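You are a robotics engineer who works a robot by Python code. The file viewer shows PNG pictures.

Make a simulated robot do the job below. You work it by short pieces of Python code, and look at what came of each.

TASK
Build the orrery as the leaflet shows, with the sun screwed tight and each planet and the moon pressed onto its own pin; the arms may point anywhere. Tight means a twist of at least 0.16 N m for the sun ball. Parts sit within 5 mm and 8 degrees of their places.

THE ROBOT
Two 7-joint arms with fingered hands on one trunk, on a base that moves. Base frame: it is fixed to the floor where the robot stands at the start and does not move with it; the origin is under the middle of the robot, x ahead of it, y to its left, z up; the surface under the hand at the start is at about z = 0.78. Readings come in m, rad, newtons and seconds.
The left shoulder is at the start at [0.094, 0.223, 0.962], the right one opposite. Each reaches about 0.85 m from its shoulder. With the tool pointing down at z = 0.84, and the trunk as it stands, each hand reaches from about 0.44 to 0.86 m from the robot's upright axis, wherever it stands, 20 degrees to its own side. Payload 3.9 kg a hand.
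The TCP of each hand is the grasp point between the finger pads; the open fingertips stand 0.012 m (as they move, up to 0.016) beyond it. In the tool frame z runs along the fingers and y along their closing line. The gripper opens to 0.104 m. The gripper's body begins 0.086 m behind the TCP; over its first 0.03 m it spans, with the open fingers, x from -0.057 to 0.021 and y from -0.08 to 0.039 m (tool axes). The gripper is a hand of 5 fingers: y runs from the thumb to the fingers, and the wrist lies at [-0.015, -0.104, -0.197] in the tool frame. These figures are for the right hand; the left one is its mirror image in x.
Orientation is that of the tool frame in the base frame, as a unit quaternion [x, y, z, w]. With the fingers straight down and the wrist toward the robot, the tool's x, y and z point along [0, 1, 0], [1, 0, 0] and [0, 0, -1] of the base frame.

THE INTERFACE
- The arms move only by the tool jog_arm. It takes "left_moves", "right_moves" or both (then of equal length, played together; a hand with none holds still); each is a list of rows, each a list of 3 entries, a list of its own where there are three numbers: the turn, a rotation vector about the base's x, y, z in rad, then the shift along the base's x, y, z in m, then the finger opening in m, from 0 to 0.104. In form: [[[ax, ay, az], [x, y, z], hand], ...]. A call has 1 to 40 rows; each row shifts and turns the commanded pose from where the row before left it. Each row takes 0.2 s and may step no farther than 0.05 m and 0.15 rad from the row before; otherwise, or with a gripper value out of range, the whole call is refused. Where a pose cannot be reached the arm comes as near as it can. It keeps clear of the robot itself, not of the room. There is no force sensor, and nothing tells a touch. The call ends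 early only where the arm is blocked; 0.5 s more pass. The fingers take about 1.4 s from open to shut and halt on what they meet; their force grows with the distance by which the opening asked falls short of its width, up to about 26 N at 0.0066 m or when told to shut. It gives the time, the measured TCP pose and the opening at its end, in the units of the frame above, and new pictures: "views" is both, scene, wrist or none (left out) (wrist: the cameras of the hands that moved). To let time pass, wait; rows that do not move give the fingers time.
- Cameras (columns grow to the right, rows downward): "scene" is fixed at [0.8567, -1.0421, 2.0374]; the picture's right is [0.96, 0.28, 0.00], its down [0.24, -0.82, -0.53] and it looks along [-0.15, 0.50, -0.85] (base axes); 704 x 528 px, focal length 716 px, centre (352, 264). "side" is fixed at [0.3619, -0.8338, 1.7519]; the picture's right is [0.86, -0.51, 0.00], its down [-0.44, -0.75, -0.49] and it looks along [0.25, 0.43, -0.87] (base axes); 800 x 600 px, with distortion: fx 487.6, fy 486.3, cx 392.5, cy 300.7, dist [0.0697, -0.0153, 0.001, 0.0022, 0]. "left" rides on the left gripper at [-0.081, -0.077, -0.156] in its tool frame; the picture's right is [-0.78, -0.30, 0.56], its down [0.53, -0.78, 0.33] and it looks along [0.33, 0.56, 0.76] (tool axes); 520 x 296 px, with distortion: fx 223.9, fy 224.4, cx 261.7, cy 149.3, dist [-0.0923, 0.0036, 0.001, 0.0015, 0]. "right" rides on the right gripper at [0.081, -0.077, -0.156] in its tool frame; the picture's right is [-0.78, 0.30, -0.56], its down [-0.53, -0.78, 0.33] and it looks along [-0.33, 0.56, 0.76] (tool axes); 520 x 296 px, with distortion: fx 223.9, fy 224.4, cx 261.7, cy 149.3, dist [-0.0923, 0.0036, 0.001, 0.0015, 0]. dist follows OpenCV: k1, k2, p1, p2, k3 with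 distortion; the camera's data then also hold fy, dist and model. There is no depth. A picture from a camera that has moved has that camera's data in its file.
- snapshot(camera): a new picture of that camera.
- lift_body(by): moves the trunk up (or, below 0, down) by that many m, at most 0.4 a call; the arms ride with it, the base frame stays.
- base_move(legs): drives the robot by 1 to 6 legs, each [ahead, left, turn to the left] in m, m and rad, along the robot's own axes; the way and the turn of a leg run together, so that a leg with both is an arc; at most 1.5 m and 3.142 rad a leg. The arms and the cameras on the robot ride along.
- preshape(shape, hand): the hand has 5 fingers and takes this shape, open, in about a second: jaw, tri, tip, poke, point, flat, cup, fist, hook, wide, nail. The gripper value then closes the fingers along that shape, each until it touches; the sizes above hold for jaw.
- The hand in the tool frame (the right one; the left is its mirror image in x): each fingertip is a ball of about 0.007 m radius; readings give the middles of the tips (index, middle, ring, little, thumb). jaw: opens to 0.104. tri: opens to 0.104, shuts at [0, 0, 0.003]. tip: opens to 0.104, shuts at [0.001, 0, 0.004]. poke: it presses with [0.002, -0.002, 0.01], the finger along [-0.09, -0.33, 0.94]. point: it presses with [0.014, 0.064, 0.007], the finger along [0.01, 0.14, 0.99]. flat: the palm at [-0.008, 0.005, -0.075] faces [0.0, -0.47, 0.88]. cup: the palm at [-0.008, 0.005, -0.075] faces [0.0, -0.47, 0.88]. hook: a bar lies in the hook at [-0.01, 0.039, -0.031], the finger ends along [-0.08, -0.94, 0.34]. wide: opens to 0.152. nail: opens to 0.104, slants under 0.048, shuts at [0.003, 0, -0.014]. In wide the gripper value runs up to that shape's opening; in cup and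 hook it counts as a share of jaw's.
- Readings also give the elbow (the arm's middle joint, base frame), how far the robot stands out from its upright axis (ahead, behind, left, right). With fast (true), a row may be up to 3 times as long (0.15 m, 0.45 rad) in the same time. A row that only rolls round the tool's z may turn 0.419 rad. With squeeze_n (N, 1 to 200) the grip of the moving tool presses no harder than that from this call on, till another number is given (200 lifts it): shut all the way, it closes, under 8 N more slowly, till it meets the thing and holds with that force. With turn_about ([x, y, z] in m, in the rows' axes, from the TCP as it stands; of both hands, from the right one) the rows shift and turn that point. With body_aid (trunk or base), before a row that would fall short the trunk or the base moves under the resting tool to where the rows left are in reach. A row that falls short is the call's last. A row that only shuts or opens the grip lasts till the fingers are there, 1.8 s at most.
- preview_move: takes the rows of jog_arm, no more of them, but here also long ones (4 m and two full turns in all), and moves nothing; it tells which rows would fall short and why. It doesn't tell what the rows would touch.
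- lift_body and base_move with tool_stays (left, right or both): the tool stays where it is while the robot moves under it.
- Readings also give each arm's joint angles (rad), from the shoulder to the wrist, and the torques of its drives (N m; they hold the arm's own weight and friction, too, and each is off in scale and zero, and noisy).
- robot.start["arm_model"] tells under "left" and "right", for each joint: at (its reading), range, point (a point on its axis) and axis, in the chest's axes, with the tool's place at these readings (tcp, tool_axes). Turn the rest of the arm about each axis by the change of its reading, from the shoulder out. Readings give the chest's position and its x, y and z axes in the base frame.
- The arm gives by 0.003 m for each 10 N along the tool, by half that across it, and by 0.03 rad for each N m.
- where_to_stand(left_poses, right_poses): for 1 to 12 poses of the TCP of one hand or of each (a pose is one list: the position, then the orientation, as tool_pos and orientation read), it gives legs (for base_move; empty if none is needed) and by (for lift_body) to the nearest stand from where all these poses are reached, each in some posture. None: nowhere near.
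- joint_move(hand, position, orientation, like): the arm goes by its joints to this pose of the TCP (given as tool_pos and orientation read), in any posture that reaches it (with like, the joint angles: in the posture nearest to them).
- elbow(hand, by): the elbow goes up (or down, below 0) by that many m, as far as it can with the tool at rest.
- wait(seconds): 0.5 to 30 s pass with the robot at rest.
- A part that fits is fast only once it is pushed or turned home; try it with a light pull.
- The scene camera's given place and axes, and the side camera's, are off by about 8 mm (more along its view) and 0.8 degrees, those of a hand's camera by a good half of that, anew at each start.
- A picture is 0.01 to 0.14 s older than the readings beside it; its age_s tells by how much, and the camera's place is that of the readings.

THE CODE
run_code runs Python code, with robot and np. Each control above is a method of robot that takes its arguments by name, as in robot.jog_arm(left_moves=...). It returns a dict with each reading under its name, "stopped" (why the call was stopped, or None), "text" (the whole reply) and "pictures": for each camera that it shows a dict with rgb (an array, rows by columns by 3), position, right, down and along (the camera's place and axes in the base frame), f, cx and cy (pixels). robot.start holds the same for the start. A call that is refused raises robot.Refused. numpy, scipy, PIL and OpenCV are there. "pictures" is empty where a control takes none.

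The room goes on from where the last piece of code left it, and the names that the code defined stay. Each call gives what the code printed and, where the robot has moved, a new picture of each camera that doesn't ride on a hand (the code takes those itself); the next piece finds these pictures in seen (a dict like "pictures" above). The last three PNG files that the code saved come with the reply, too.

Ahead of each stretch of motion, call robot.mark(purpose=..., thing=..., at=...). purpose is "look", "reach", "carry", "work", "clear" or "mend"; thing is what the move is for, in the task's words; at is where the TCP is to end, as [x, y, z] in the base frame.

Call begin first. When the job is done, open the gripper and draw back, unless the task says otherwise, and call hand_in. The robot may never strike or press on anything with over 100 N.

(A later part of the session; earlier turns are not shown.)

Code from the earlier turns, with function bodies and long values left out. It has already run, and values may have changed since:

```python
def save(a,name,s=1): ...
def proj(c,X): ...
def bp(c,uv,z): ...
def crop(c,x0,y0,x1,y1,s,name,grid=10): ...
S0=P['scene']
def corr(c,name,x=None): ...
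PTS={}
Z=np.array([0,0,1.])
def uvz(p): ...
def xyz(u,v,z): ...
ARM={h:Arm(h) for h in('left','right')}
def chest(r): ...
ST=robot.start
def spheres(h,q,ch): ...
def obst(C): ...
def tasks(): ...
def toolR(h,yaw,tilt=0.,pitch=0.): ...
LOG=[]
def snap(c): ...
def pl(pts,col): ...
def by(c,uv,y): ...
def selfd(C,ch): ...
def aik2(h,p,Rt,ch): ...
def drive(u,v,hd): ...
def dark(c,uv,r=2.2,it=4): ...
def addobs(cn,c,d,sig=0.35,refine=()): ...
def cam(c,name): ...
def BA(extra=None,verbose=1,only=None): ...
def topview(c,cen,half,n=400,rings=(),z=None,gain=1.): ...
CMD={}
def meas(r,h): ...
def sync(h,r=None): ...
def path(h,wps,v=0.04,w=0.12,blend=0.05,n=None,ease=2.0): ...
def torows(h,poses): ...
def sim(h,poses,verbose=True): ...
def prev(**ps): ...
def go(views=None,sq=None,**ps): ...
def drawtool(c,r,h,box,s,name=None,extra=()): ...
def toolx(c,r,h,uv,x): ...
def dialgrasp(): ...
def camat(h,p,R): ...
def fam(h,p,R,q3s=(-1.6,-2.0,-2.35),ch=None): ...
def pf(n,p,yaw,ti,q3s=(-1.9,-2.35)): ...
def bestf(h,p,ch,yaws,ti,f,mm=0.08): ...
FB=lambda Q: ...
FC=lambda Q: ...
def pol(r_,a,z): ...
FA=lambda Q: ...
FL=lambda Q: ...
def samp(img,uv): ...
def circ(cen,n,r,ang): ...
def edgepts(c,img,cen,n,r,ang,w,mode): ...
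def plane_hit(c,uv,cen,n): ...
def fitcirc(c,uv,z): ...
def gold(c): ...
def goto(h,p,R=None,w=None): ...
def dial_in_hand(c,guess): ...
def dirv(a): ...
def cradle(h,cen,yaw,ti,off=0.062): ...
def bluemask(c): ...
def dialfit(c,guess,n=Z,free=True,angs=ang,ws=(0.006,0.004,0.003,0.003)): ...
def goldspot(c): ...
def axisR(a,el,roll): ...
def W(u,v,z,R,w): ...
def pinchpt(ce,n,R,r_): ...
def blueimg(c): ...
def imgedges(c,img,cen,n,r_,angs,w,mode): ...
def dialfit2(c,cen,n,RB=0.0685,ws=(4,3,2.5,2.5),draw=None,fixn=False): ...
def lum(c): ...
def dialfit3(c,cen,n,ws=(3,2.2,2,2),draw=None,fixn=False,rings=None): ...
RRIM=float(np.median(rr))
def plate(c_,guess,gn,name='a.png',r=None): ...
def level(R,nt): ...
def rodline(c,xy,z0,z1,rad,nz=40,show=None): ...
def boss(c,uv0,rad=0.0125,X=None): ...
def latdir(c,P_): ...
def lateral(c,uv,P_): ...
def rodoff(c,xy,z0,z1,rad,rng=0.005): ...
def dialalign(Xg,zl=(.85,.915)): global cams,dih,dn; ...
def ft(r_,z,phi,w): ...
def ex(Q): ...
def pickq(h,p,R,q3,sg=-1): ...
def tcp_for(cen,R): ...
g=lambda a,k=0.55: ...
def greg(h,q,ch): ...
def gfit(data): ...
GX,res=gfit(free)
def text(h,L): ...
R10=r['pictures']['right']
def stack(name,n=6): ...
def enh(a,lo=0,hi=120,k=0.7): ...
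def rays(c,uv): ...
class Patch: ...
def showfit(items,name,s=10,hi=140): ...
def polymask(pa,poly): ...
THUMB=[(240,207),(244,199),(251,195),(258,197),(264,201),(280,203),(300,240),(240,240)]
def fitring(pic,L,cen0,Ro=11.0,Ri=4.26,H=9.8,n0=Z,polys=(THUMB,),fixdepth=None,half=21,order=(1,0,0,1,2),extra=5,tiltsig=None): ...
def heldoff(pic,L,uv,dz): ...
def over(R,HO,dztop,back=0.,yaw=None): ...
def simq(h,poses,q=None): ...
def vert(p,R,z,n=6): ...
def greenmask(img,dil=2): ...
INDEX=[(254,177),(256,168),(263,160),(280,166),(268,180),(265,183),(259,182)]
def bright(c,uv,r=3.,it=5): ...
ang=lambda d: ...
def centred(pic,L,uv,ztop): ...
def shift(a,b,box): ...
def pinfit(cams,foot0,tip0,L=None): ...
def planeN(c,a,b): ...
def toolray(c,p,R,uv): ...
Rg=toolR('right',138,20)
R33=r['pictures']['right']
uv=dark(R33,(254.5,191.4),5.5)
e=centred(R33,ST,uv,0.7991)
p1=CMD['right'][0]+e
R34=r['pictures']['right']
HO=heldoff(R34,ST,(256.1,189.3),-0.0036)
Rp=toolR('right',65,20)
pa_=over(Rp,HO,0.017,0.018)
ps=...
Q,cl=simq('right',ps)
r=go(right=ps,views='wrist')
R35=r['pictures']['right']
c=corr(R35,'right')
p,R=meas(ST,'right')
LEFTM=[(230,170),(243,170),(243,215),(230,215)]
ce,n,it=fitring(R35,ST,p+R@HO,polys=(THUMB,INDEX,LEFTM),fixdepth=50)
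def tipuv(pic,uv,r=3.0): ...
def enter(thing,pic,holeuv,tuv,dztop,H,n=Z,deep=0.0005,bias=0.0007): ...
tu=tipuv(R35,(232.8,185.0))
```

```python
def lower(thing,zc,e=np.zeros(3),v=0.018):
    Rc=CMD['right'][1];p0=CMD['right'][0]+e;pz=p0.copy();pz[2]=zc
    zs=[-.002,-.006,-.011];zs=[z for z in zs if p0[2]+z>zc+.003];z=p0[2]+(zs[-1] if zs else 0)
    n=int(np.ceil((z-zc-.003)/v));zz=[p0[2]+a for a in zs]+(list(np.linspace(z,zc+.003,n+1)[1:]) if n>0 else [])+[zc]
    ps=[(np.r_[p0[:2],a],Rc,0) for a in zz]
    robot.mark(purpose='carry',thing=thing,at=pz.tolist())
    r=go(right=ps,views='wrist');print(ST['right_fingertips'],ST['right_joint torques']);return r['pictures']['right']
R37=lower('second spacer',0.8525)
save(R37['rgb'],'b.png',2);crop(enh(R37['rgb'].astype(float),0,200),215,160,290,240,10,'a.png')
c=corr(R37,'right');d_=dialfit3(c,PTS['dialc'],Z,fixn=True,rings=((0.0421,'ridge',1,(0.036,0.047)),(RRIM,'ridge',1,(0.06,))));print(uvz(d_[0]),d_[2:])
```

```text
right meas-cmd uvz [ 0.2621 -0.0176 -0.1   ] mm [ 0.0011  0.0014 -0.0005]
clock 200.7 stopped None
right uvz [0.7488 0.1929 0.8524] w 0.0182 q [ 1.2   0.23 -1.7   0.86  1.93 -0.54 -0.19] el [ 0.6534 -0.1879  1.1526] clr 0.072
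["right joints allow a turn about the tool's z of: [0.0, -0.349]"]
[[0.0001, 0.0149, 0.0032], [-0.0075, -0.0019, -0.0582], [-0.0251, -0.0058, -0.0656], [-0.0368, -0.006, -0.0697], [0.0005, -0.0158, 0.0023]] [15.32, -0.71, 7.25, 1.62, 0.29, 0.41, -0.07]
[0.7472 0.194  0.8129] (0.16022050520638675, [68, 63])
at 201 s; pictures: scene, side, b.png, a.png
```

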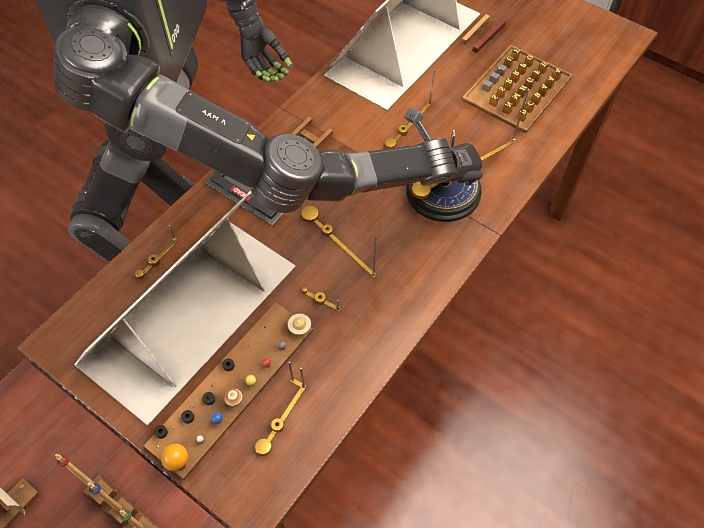

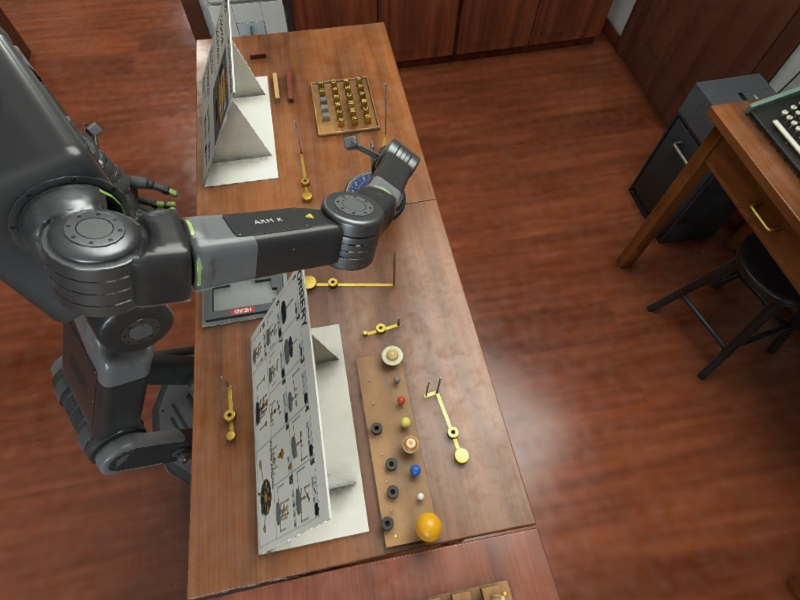

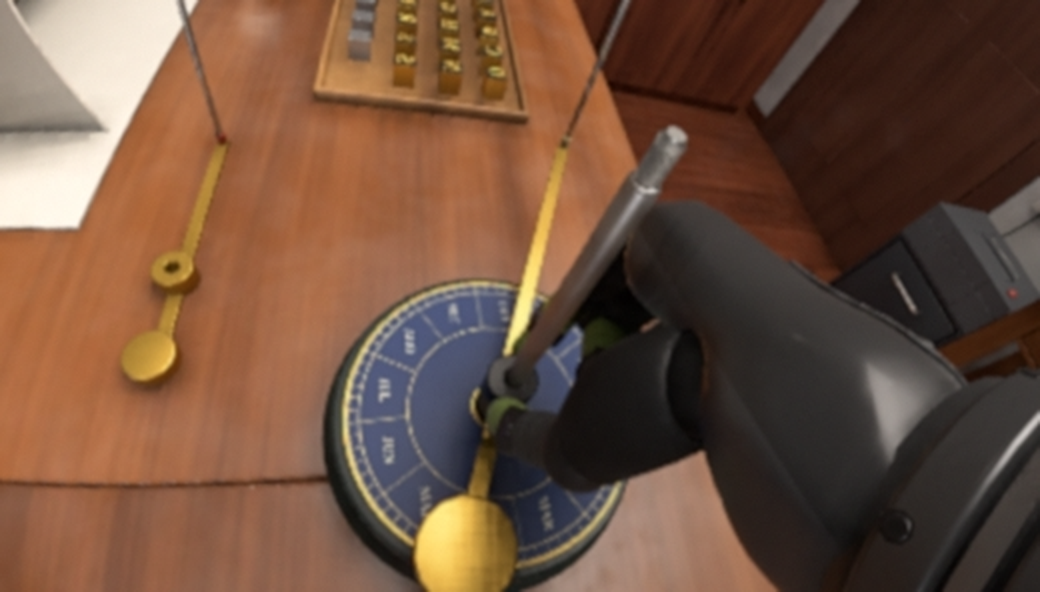

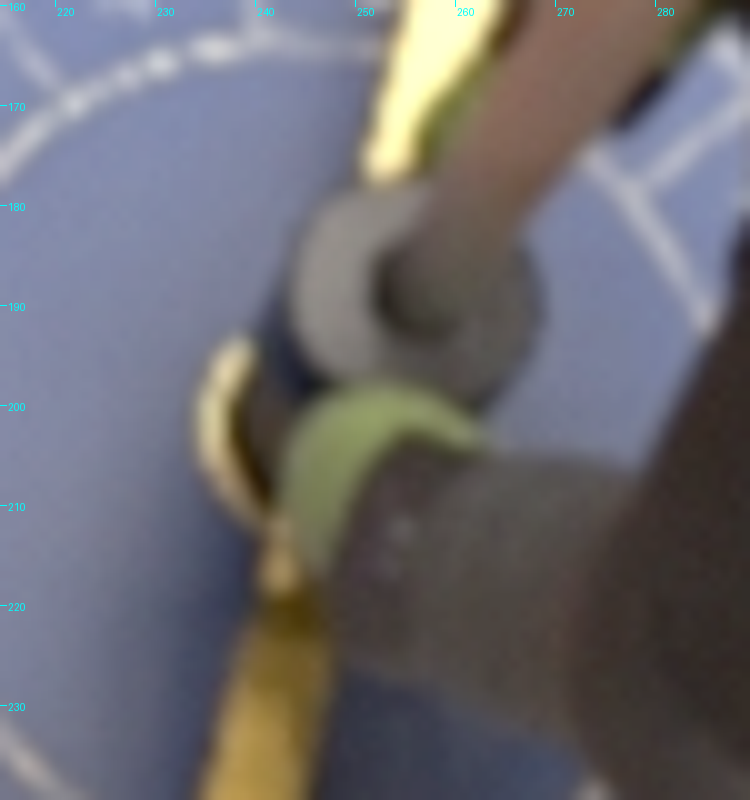

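```python
p0=CMD['right'][0].copy()
for yg,tg in ((-11,20),(-11,15),(169,20),(169,16)):
    Rg=toolR('right',yg,tg);pg=tcp_for(PTS['hJu'],Rg);pg[2]=0.797
    ym=65+(yg-65)*0.45
    ps=path('right',[(p0+0.008*dirv(-25)+[0,0,0.035],None,0.04),(xyz(0.765,0.12,0.985),toolR('right',65+(yg-65)*.1,20),None),(xyz(0.66,0.0,0.97),toolR('right',65+(yg-65)*.65,tg),None),(pg+[0,0,.06],Rg,None),(pg,None,None)],v=0.04,w=0.13,blend=0.05)
    Q,cl=simq('right',ps);print(yg,tg,len(ps),'minq6 %.2f maxdq %.2f minq3 %.2f cl %.3f'%(np.abs(Q[:,5]).min(),np.abs(np.diff(Q,axis=0)).max(),Q[:,2].min(),cl.min()),Q[-1].round(2),fam('right',pg,Rg,q3s=(-2.0,-2.35)))
print(ARM['right'].rng)
```

```text
-11 20 16 minq6 0.42 maxdq 0.53 minq3 -2.11 cl -0.054 [ 0.98  0.64 -2.04  2.03  0.04 -1.5   2.68] [' 0.96  0.65 -2.01  2.03  0.03 -1.49  2.65 c-54', ' 1.21  0.50 -2.33  2.03  0.16 -1.47  2.93 c-48']
-11 15 16 minq6 0.44 maxdq 0.53 minq3 -2.12 cl -0.047 [ 1.06  0.57 -2.1   2.01  0.18 -1.53  2.67] [' 0.98  0.61 -2.00  2.01  0.13 -1.54  2.58 c-54', ' 1.23  0.47 -2.31  2.01  0.27 -1.48  2.85 c-46', ' 1.30  0.41 -2.40  2.01 -2.83  1.46 -0.20 c-41']
169 20 19 minq6 0.57 maxdq 0.13 minq3 -1.74 cl 0.049 [ 1.09  0.36 -1.74  1.1   1.92 -1.48 -1.69] [' 1.20  0.33 -1.97  1.11  2.11 -1.37 -1.74 c68', ' 1.20  0.33 -1.97  1.11 -1.03  1.37  1.40 c68', ' 1.38  0.21 -2.38  1.11  2.51 -1.20 -1.90 c90', ' 1.38  0.21 -2.38  1.11 -0.63  1.20  1.24 c90']
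169 16 19 minq6 0.57 maxdq 0.13 minq3 -1.73 cl 0.052 [ 1.09  0.41 -1.73  1.18  1.92 -1.42 -1.71] [' 1.22  0.38 -1.98  1.18  2.12 -1.29 -1.77 c72', ' 1.22  0.38 -1.98  1.18 -1.02  1.29  1.37 c72', ' 1.41  0.25 -2.40  1.18  2.53 -1.12 -1.94 c91', ' 1.41  0.25 -2.40  1.18 -0.61  1.12  1.20 c91']
[[-1.1519  2.9671]
 [-0.4014  2.5656]
 [-2.5656  2.5656]
 [ 0.0349  2.5133]
 [-2.8623  2.8623]
 [-2.0071  2.0071]
 [-3.002   3.002 ]]
at 201 s; pictures: none, as the robot has not moved
```

```python
def release(thing,dz=-0.001,w=0.038):
    Rc=CMD['right'][1];p0=CMD['right'][0]+[0,0,dz]
    robot.mark(purpose='clear',thing=thing,at=(p0+[0,0,0.035]).tolist())
    r=go(right=[(p0,Rc,0.0),(p0,Rc,w)] if dz else [(p0,Rc,w)],views='wrist');return p0,r['pictures']['right']
def arrive(thing,ps,pt,gam=0.7):
    Q,cl=simq('right',ps);print(len(ps),'cl',cl.min().round(3),'minq6',np.abs(Q[:,5]).min().round(2),Q[-1].round(2))
    assert cl.min()>0.015
    robot.mark(purpose='reach',thing=thing,at=ps[-1][0].tolist())
    r=go(right=ps,views='wrist');pic=r['pictures']['right'];c=corr(pic,'right');c['rgb']=g(c['rgb'],gam)
    drawtool(c,ST,'right',np.array([200,140,310,240]),8,'a.png',extra=[(circ(pt,Z,0.011,np.linspace(0,6.3,40))-meas(ST,'right')[0])@meas(ST,'right')[1]])
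    save(pic['rgb'],'b.png',2);print(ST['right_joint torques'],(text('right',ST)-res[-1]).round(2));return pic
p0,R38=release('second spacer')
Rg=toolR('right',169.2,20);pg=tcp_for(PTS['hJu'],Rg);pg[2]=0.7985
ps=path('right',[(p0+0.012*dirv(-25)+[0,0,0.035],None,0.04),(xyz(0.765,0.11,0.975),toolR('right',76,20),None),(xyz(0.655,0.0,0.96),toolR('right',135,20),None),(pg+[0,0,.06],Rg,0.034),(pg+[0,0,.008],None,None)],v=0.04,w=0.13,blend=0.05)+[(pg,Rg,0.034)]
R39=arrive('Jupiter arm',ps,PTS['hJu'])
```

```text
right meas-cmd uvz [ 0.2112 -0.4619  0.4   ] mm [ 0.0011  0.0014 -0.0005]
clock 202.4 stopped None
right uvz [0.7487 0.1925 0.8519] w 0.0362 q [ 1.2   0.23 -1.7   0.86  1.93 -0.54 -0.19] el [ 0.6499 -0.1877  1.1497] clr 0.071
["right joints allow a turn about the tool's z of: [0.0, -0.349]"]
20 cl 0.048 minq6 0.57 [ 1.09  0.36 -1.74  1.12  1.92 -1.48 -1.68]
right meas-cmd uvz [-1.7604  0.2063 -1.3   ] mm [0.001  0.0014 0.0015]
clock 207.3 stopped None
right uvz [ 0.6072 -0.0405  0.7972] w 0.035 q [ 1.09  0.36 -1.74  1.12  1.93 -1.47 -1.68] el [ 0.6543 -0.2366  1.1247] clr 0.049
["right joints allow a turn about the tool's z of: [4.189, -1.571]"]
[13.58, 0.23, 7.87, 1.8, 0.92, -0.34, -0.08] [ 0.33  1.32 -0.39  0.11 -0.06 -0.06 -0.05]
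at 207 s; pictures: scene, side, a.png, b.png
```

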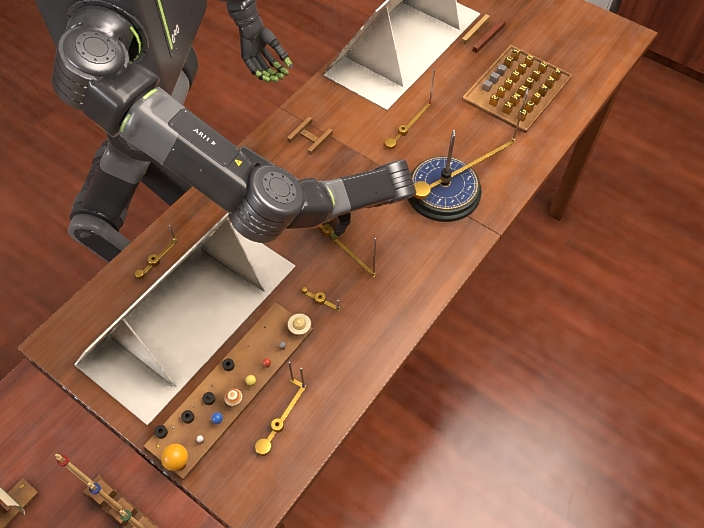

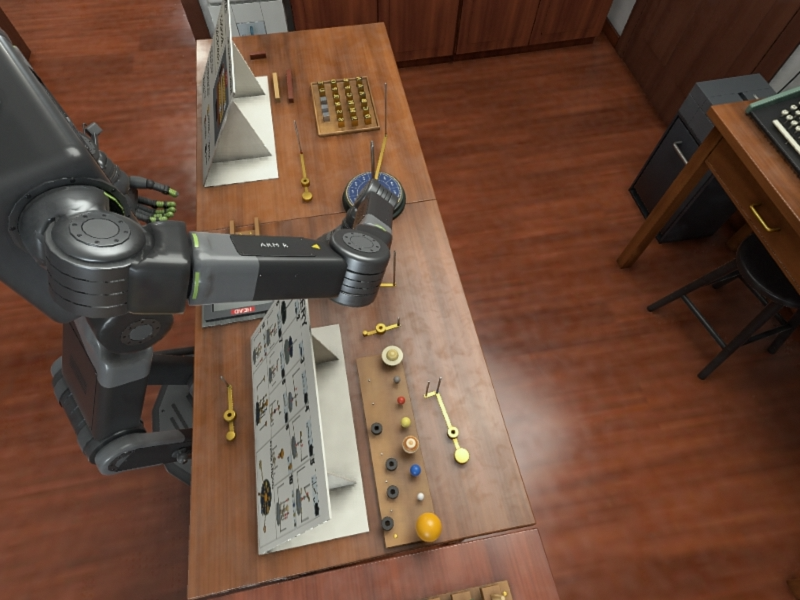

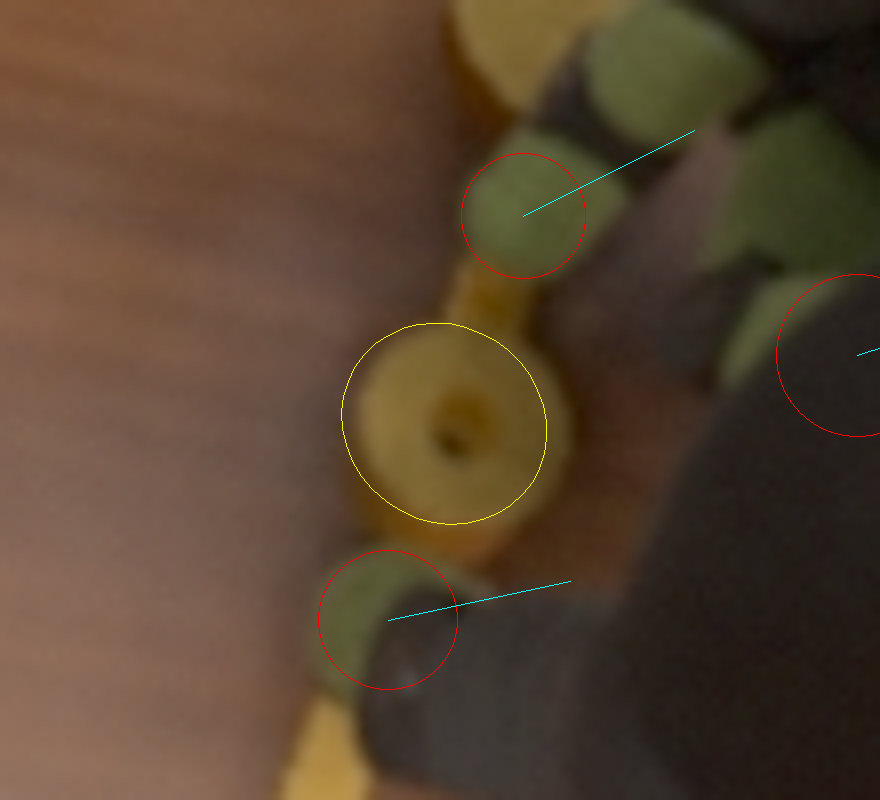

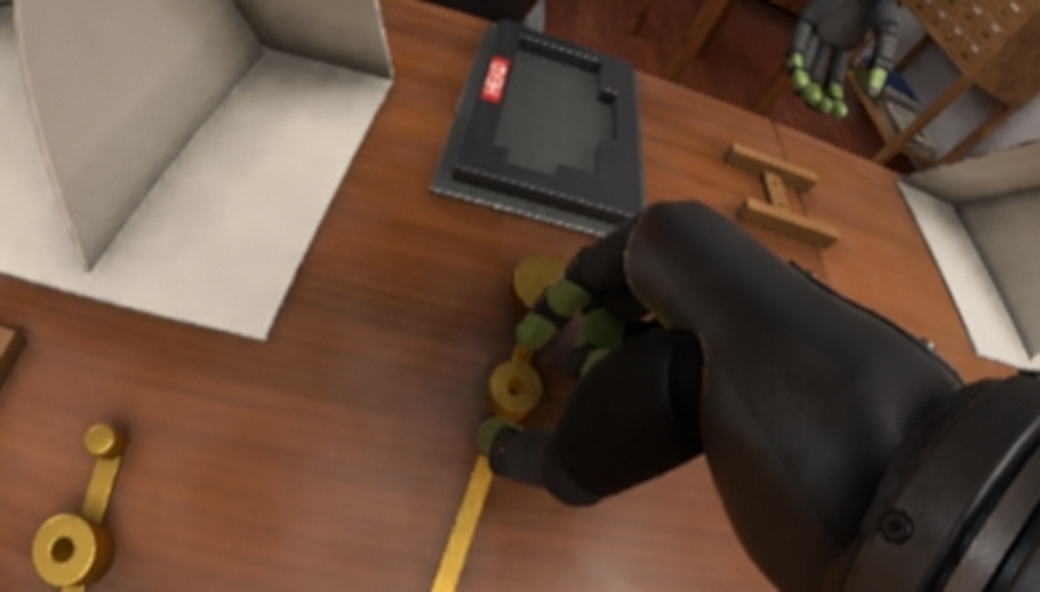

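```python
c=corr(R39,'right')
def hubuv(pic,uv0,ztop=0.7927):
    c=corr(pic,'right');c0=bp(c,uv0,ztop)
    ce,n,it=fitring(pic,ST,c0,H=15,polys=(),fixdepth=200,tiltsig=300,extra=3);return proj(c,ce)[0],it
uv,it=hubuv(R39,(257.5,192.4));showfit([it],'c.png',hi=160)
e=centred(R39,ST,uv,0.7927);print(uv,uvz(e)*1000)
b1=bp(c,(222.5,294),0.7815);b0=bp(c,uv,0.7927);print('bar',ang(b0-b1))
assert np.linalg.norm(uv-[257.5,192.4])<1.2
p1=CMD['right'][0]+e;p1[2]=0.7962
robot.mark(purpose='reach',thing='Jupiter arm',at=p1.tolist())
r=go(right=[(p1,Rg,0.032),(p1,Rg,0.030),(p1,Rg,0.0)],views='wrist',sq=9)
R40=r['pictures']['right']
print(ST['right_fingertips'],(text('right',ST)-res[-1]).round(2))
p2=p1+[0,0,0.012]
robot.mark(purpose='carry',thing='Jupiter arm',at=p2.tolist())
r=go(right=[(p1+[0,0,0.003],Rg,0.0),(p1+[0,0,0.007],Rg,0.0),(p2,Rg,0.0)],views='wrist')
R41=r['pictures']['right']
print(ST['right_fingertips'],(text('right',ST)-res[-1]).round(2))
save(np.hstack([np.array(crop(enh(x['rgb'].astype(float),0,160),225,150,290,230,7,None)) for x in (R39,R40,R41)]),'a.png')
i1=crop(S0,360,225,390,285,10,None,grid=5);i2=crop(snap('scene'),360,225,390,285,10,None,grid=5)
save(np.hstack([np.array(i1),np.array(i2)]),'b.png')
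```

```text
top [ 0.6089 -0.0402  0.7928] tool [-2.08 -1.62  3.96] tilt deg uv [0. 0.] n tool [ 0.341  0.002 -0.94 ] px [257.82 192.41] rms 4.2
[257.821 192.408] [2.4648 1.2522 0.    ]
bar 169.83665043787337
right meas-cmd uvz [ 0.0798 -0.0086 -0.6   ] mm [-0.0005  0.0027  0.0014]
clock 209.2 stopped None
right uvz [ 0.6115 -0.0394  0.7956] w 0.0169 q [ 1.09  0.35 -1.74  1.1   1.93 -1.48 -1.69] el [ 0.649  -0.2316  1.1235] clr 0.048
["right joints allow a turn about the tool's z of: [4.189, -1.571]"]
[[-0.0002, 0.0151, 0.0042], [-0.0078, -0.0027, -0.0524], [-0.0252, -0.007, -0.0597], [-0.0357, -0.0077, -0.0658], [0.0004, -0.0174, 0.003]] [-0.12  1.05 -0.4  -0.24 -0.14 -0.02 -0.07]
right meas-cmd uvz [1.8815 1.1804 0.    ] mm [ 0.0023  0.0024 -0.0015]
clock 210.3 stopped None
right uvz [ 0.6133 -0.0383  0.8082] w 0.016 q [ 1.11  0.37 -1.73  1.14  1.93 -1.49 -1.66] el [ 0.6531 -0.237   1.1303] clr 0.053
["right joints allow a turn about the tool's z of: [4.189, -1.571]"]
[[-0.0002, 0.0151, 0.0042], [-0.0077, -0.0032, -0.0572], [-0.0246, -0.0046, -0.0631], [-0.037, -0.0058, -0.0687], [0.0002, -0.0156, 0.0033]] [ 0.43  0.71  0.08 -0.03  0.14 -0.14 -0.08]
at 210 s; pictures: scene, side, c.png, a.png, b.png
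```

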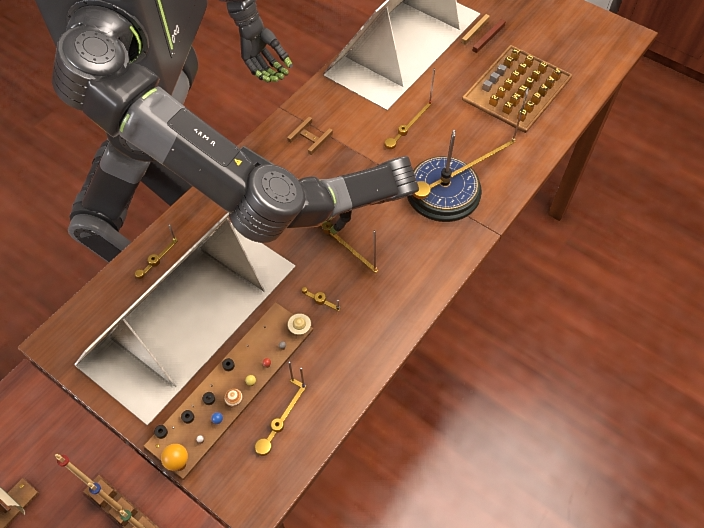

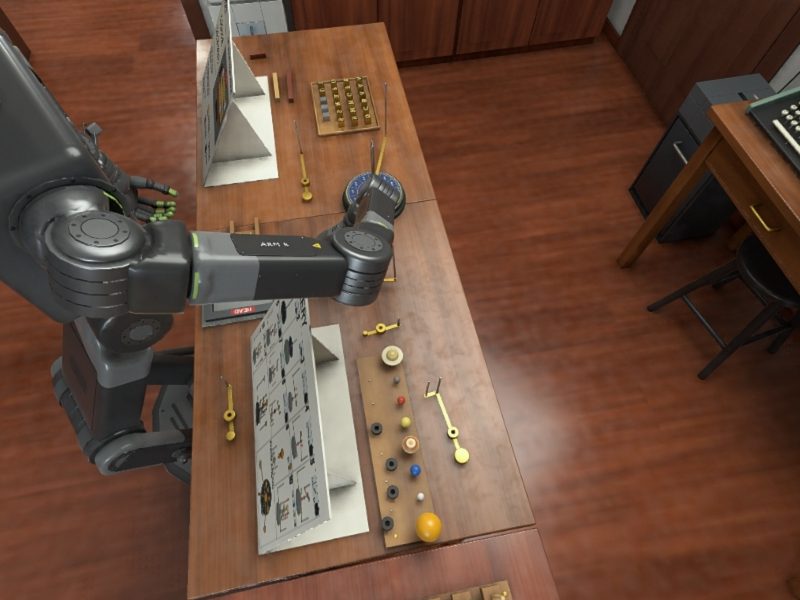

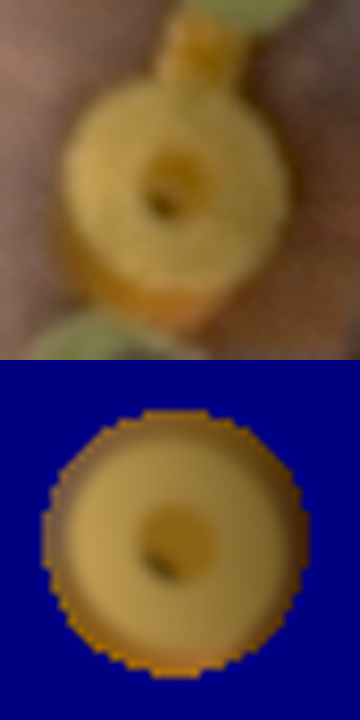

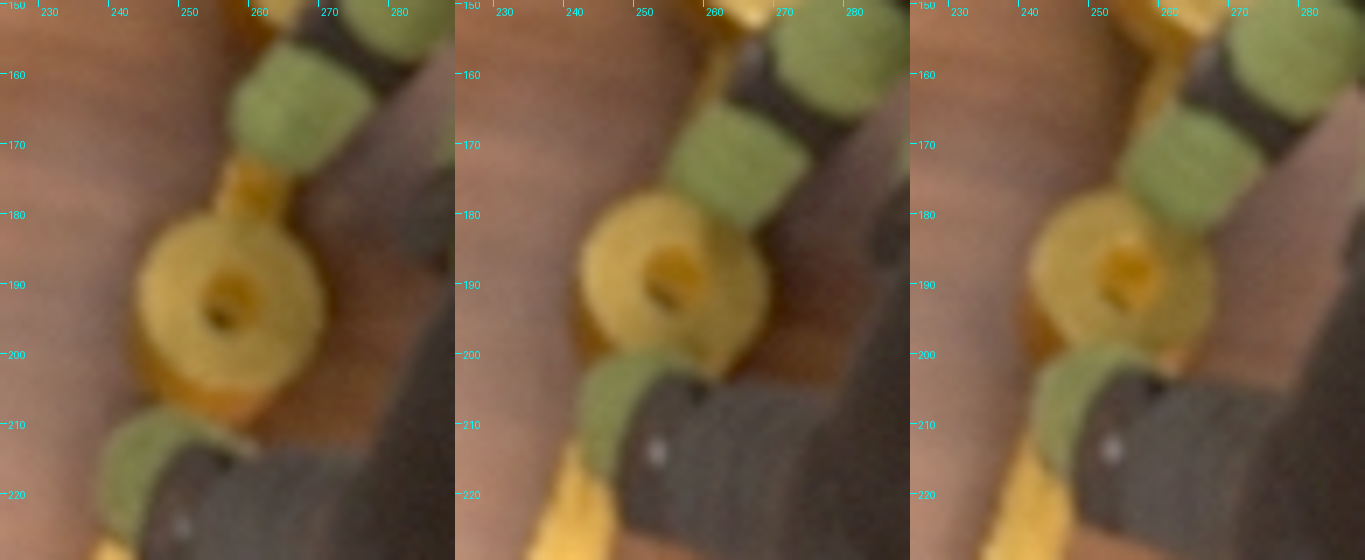

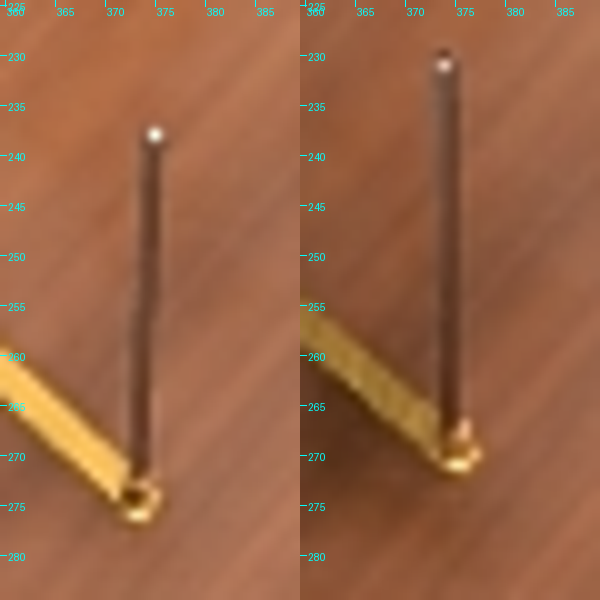

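```python
p,R=meas(ST,'right');HO=heldoff(R41,ST,(255.2,188.6),-0.003);print(HO)
def pinclear(Q,ptool):
    out=[]
    for q in Q:
        t,R_,pts,ax=ARM['right'].fk(q,chest(ST));C,r_=spheres('right',q,chest(ST));out.append(min((np.linalg.norm(C-(t+R_@x),axis=1)-r_).min() for x in ptool))
    return np.array(out)
pin=[(PTS['tJu']+[0,0,0.012-k]-p)@R for k in(0,.03)]
Rp=toolR('right',65,20);pa_=over(Rp,HO,0.023,0.018)
ps=path('right',[(CMD['right'][0]+xyz(0.012,0.012,0.10),toolR('right',160,20),None),(xyz(0.70,0.05,1.005),toolR('right',110,20),None),(xyz(0.765,0.14,1.01),toolR('right',72,20),None),(pa_,Rp,None)],v=0.028,w=0.085,blend=0.08,ease=4)
Q,cl=simq('right',ps+vert(over(Rp,HO,0.017),Rp,0.865));print(len(ps),cl.min(),Q[len(ps)-1].round(2),Q[-1].round(2),pinclear(Q,pin).round(3))
assert pinclear(Q,pin).min()>0.012
robot.mark(purpose='carry',thing='Jupiter arm',at=pa_.tolist())
r=go(right=ps,views='wrist')
R42=r['pictures']['right'];c=corr(R42,'right')
print(proj(c,[PTS['ptop'],PTS['dialc']]),ST['right_fingertips'])
crop(enh(R42['rgb'].astype(float),0,255),200,160,290,250,10,'a.png')
save(R42['rgb'],'b.png',2)
```

```text
[0.0039 0.0036 0.0046]
27 0.055649365830496476 [ 1.48  0.38 -1.71  1.13  1.9  -0.71  0.05] [ 1.22  0.26 -1.7   0.91  1.9  -0.56 -0.16] [0.042 0.042 0.043 0.04  0.038 0.035 0.032 0.029 0.027 0.025 0.023 0.023 0.022 0.023 0.024 0.025 0.028 0.031 0.034 0.038 0.042 0.046 0.048 0.049
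 0.047 0.046 0.046 0.045 0.045 0.046 0.047 0.048 0.049]
right meas-cmd uvz [ 0.2247  1.5854 -1.0003] mm [-0.001  -0.0009  0.0005]
clock 216.9 stopped None
right uvz [0.7669 0.1827 1.0012] w 0.0139 q [ 1.49  0.37 -1.74  1.13  1.92 -0.69  0.05] el [ 0.6833 -0.2222  1.2441] clr 0.150
["right joints allow a turn about the tool's z of: [1.92, -0.698]"]
[[229.4549 187.2683]
 [214.6343 225.5751]] [[-0.0002, 0.0151, 0.0042], [-0.0078, -0.0022, -0.0581], [-0.025, -0.0038, -0.0648], [-0.0371, -0.0064, -0.0697], [-0.001, -0.0156, 0.0038]]
at 217 s; pictures: scene, side, a.png, b.png
```

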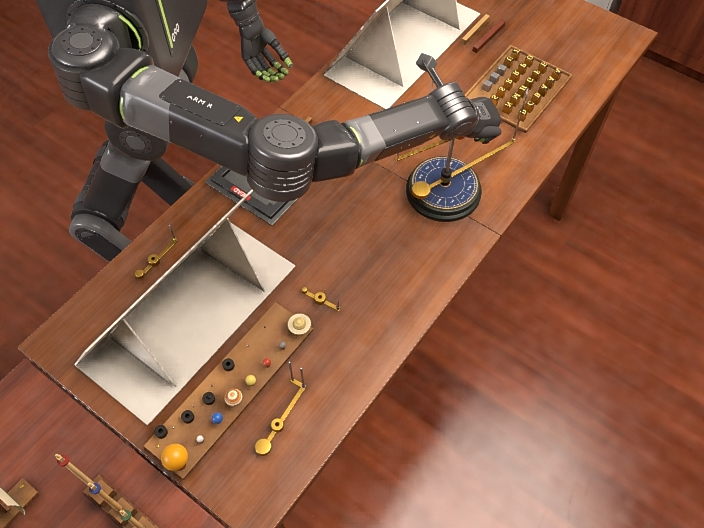

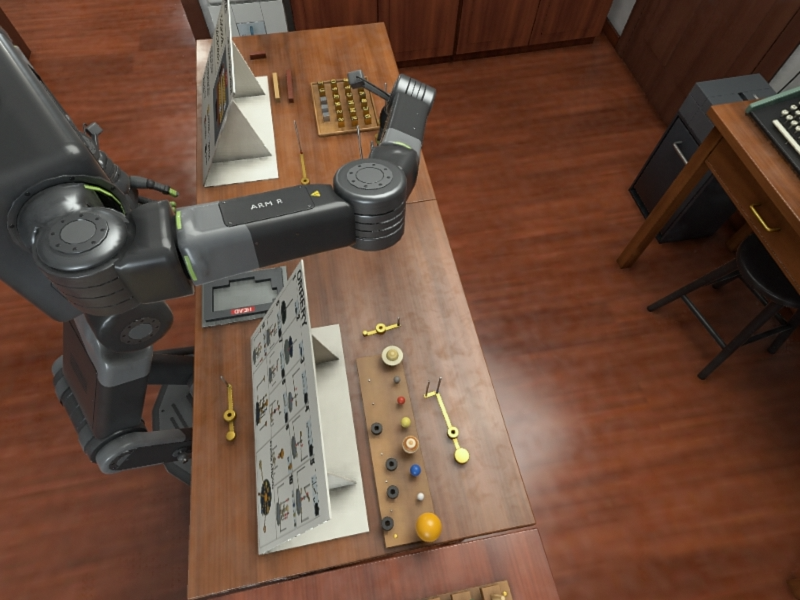

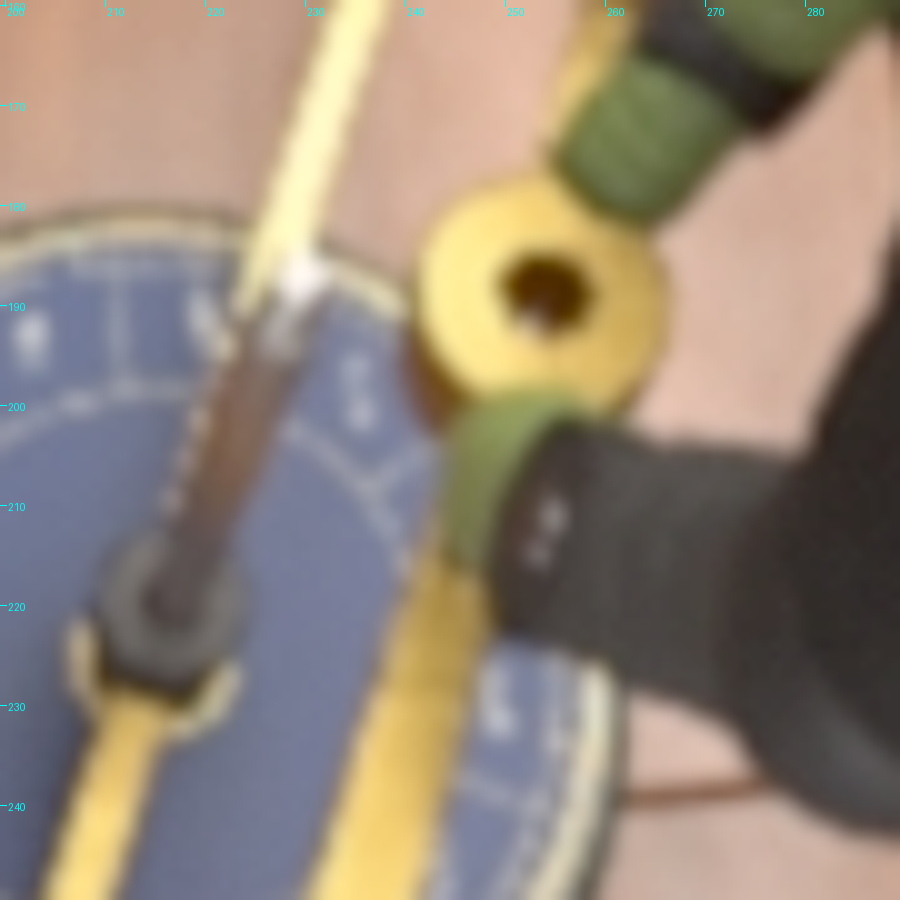

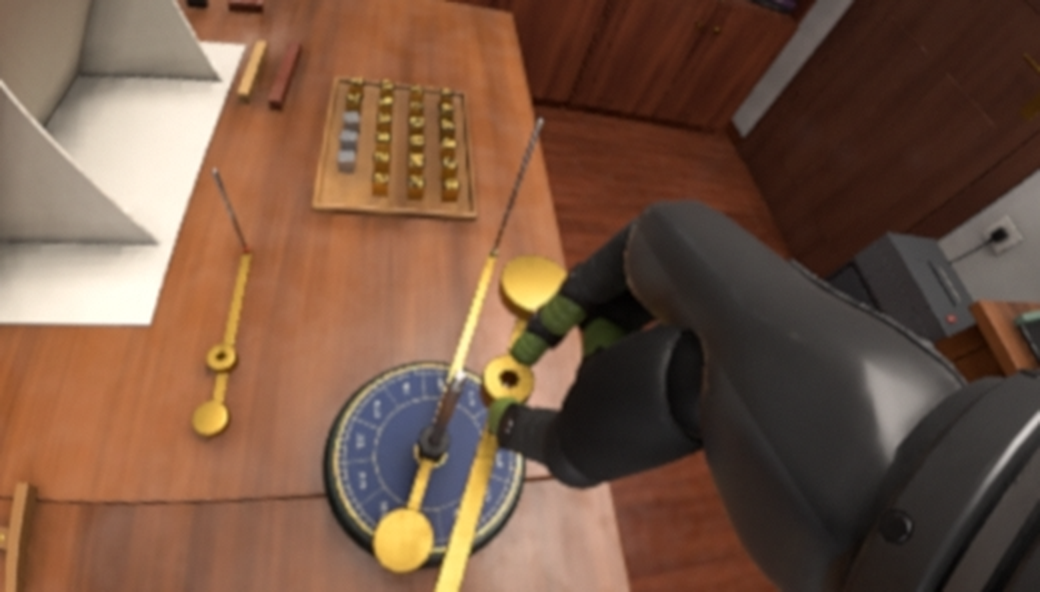

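```python
p,R=meas(ST,'right')
HP=(THUMB,[(254,177),(256,168),(263,160),(280,166),(268,180),(265,184),(259,182)],[(230,170),(239,170),(239,215),(230,215)],[(252,176),(256,160),(264,160)])
its=[]
for pic,L in((R40,LOG[-3]),(R41,LOG[-2]),(R42,LOG[-1])):
    p_,R_=meas(L,'right');c_=corr(pic,'right')
    ce,n,it=fitring(pic,L,bp(c_,(255,189),p_[2]-0.003),H=15,polys=HP,fixdepth=5);its.append(it)
showfit(its,'a.png',hi=255)
save(np.hstack([np.array(crop(x['rgb'],240,120,300,180,8,None)) for x in (R40,R41,R42)]),'b.png')
Sa,Da=seen['scene'],seen['side']
i1=crop(Sa,380,130,440,180,10,None,grid=5);i2=crop(Da,335,115,395,165,10,None,grid=5)
save(np.hstack([np.array(i1),np.array(i2)]),'c.png')
```

```text
top [ 0.6117 -0.0426  0.7966] tool [ 3.19 -0.78  0.14] tilt deg uv [ 0.8 -1.6] n tool [ 0.367 -0.017 -0.93 ] px [256.3  189.52] rms 3.66
top [ 0.6093 -0.0425  0.8061] tool [3.87 3.11 3.67] tilt deg uv [-2.4 -0.2] n tool [ 0.351  0.043 -0.935] px [255.7  188.86] rms 3.43
top [0.7668 0.1873 0.9888] tool [-2.3   4.12 12.31] tilt deg uv [-2.7  2.3] n tool [ 0.396  0.016 -0.918] px [254.31 189.03] rms 7.98
at 217 s; pictures: a.png, b.png, c.png
```

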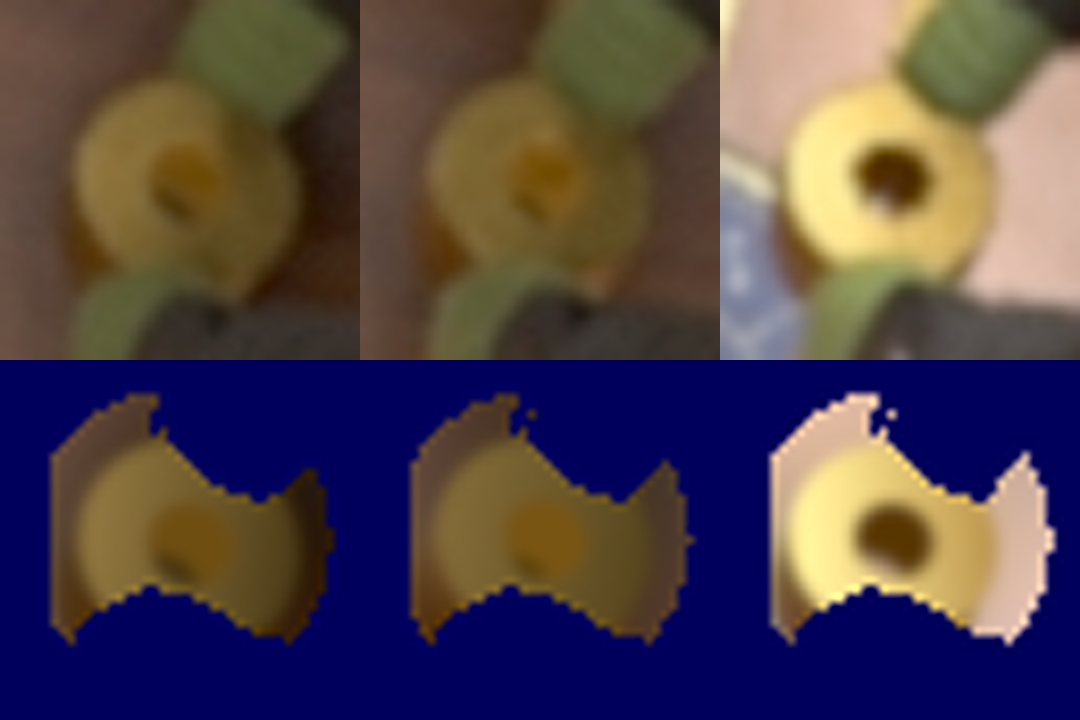

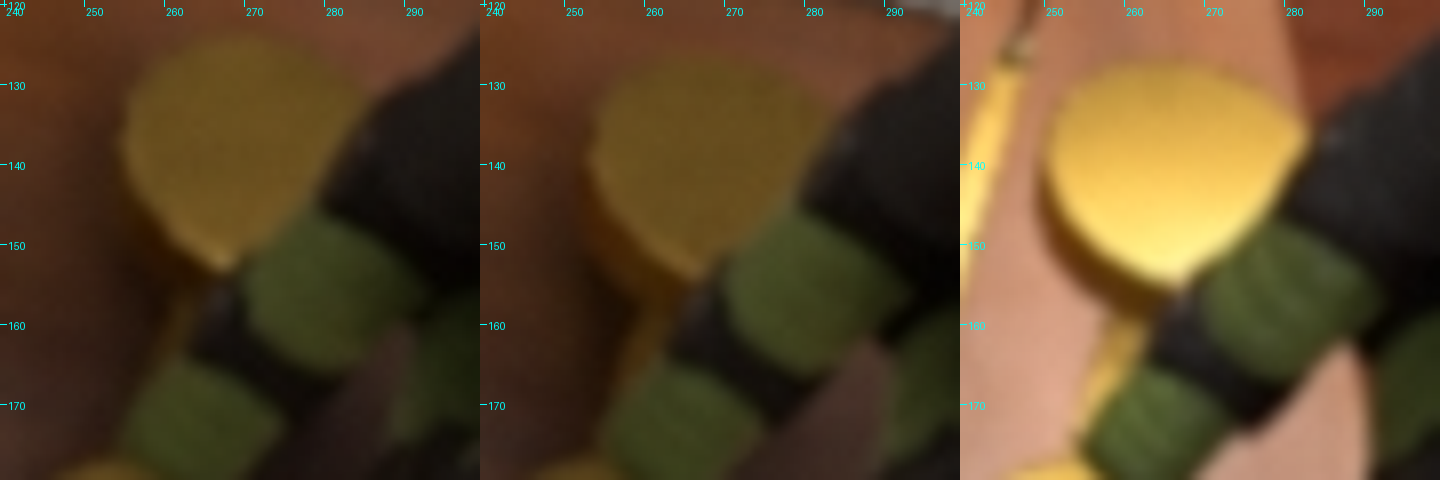

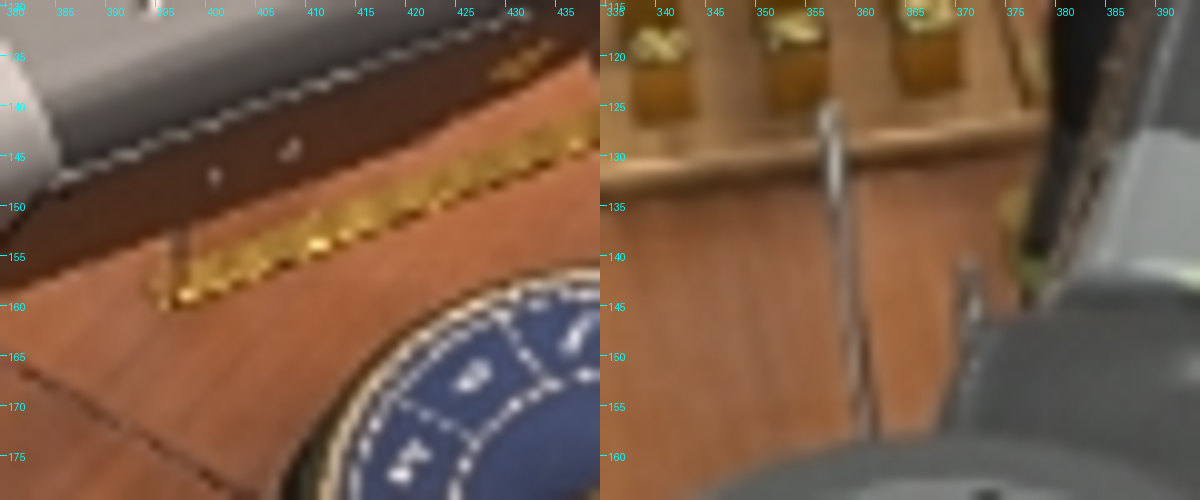

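```python
tu=tipuv(R42,(229.6,186.8));print(tu)
R43=enter('Jupiter arm',R42,(254.2,188.95),tu,-0.0045,0.015,n=n,deep=-0.001)
```

```text
[229.6192 186.7889]
tip [0.7473 0.1947 0.9762] top [0.7645 0.1845 0.9967] step [-17.4943  11.2033  -0.    ] dz -0.019500000000000184 gap 0.005528145730331779
right meas-cmd uvz [ 0.9537 -0.4542 -0.1003] mm [-0.0025  0.0012  0.0028]
clock 219.0 stopped None
right uvz [0.7506 0.1915 0.9826] w 0.0144 q [ 1.47  0.35 -1.76  1.15  1.87 -0.64  0.11] el [ 0.6805 -0.2148  1.2348] clr 0.144
["right joints allow a turn about the tool's z of: [1.92, -0.873]"]
[[-0.0002, 0.0151, 0.0042], [-0.0083, -0.0025, -0.059], [-0.025, -0.0038, -0.0648], [-0.0371, -0.0064, -0.0697], [-0.0004, -0.0162, 0.0027]] [16.67, -0.63, 11.31, -0.1, 0.27, 0.92, -0.1]
at 219 s; pictures: scene, side, a.png
```

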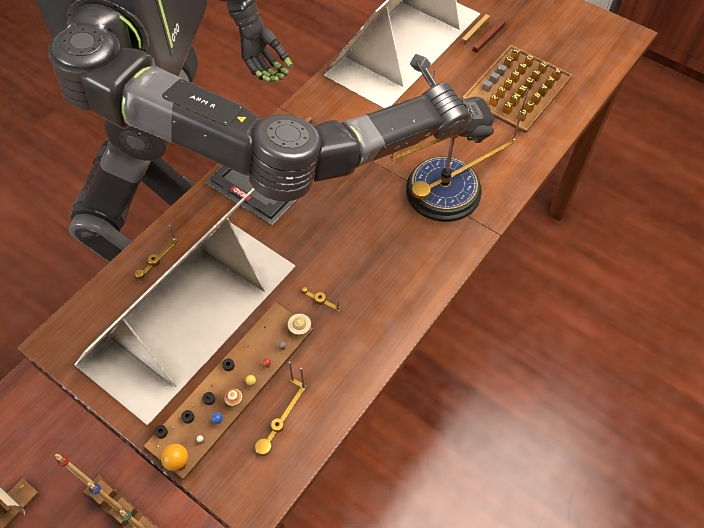

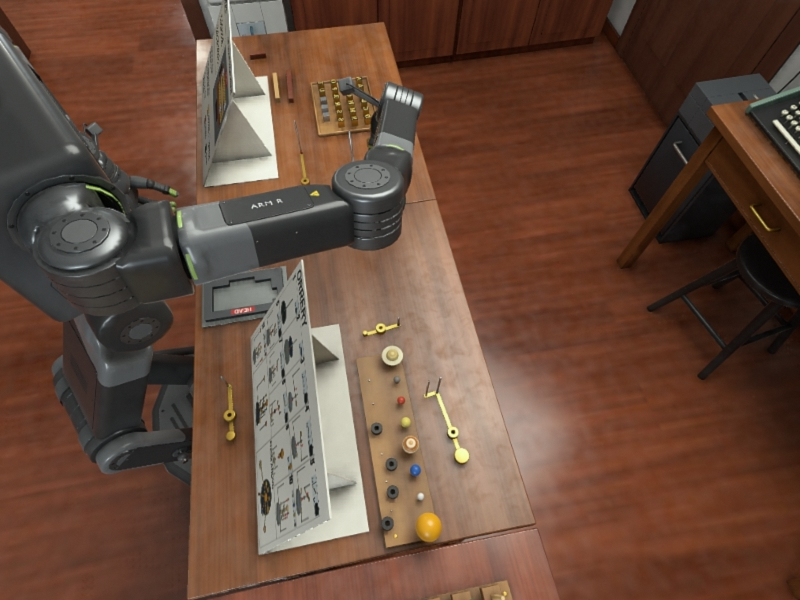

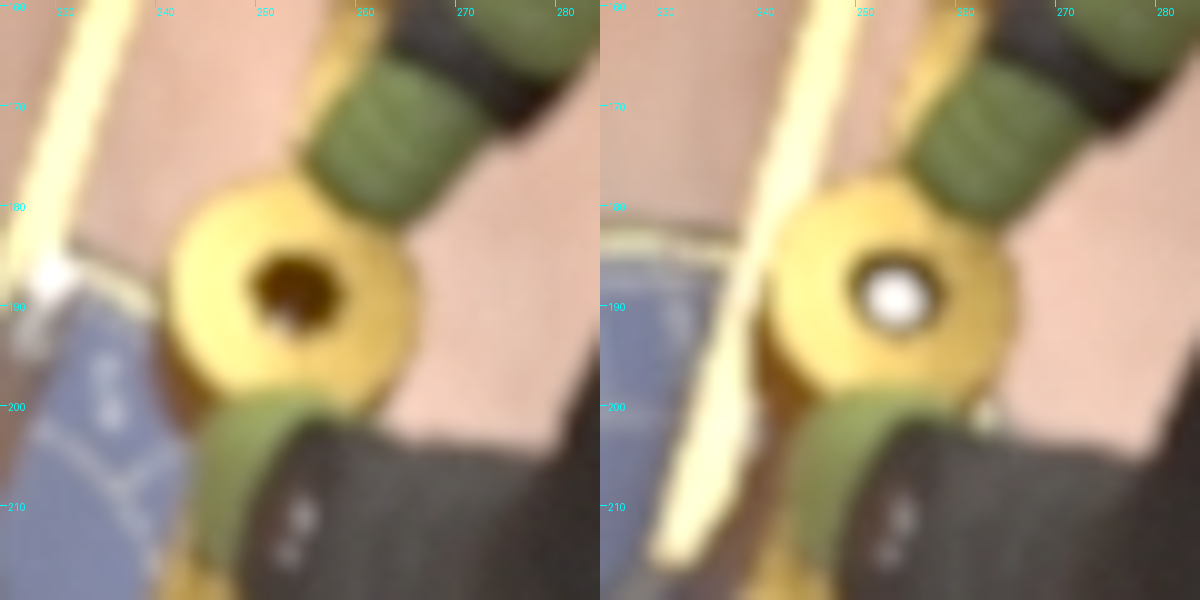

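```python
R44=lower('Jupiter arm',0.8665,v=0.015)
save(R44['rgb'],'b.png',2);crop(enh(R44['rgb'].astype(float),0,220),215,160,290,240,10,'a.png')
c=corr(R44,'right');d_=dialfit3(c,PTS['dialc'],Z,fixn=True,rings=((0.0421,'ridge',1,(0.036,0.047)),(RRIM,'ridge',1,(0.06,))));print(uvz(d_[0]),d_[2:])
```

```text
right meas-cmd uvz [1.6877 0.452  0.4   ] mm [-0.0012  0.0015 -0.002 ]
clock 221.5 stopped None
right uvz [0.7513 0.1924 0.8669] w 0.0145 q [ 1.22  0.25 -1.7   0.9   1.9  -0.56 -0.15] el [ 0.6578 -0.1918  1.1601] clr 0.078
["right joints allow a turn about the tool's z of: [0.0, -0.524]"]
[[0.0005, 0.0137, 0.0036], [-0.0083, -0.0025, -0.059], [-0.025, -0.0038, -0.0648], [-0.0371, -0.0064, -0.0697], [0.0, -0.0149, 0.0017]] [14.94, -0.9, 8.01, 1.29, 0.41, 0.21, -0.13]
[0.7478 0.1937 0.8134] (0.14787536628764655, [73, 66])
at 222 s; pictures: scene, side, b.png, a.png
```

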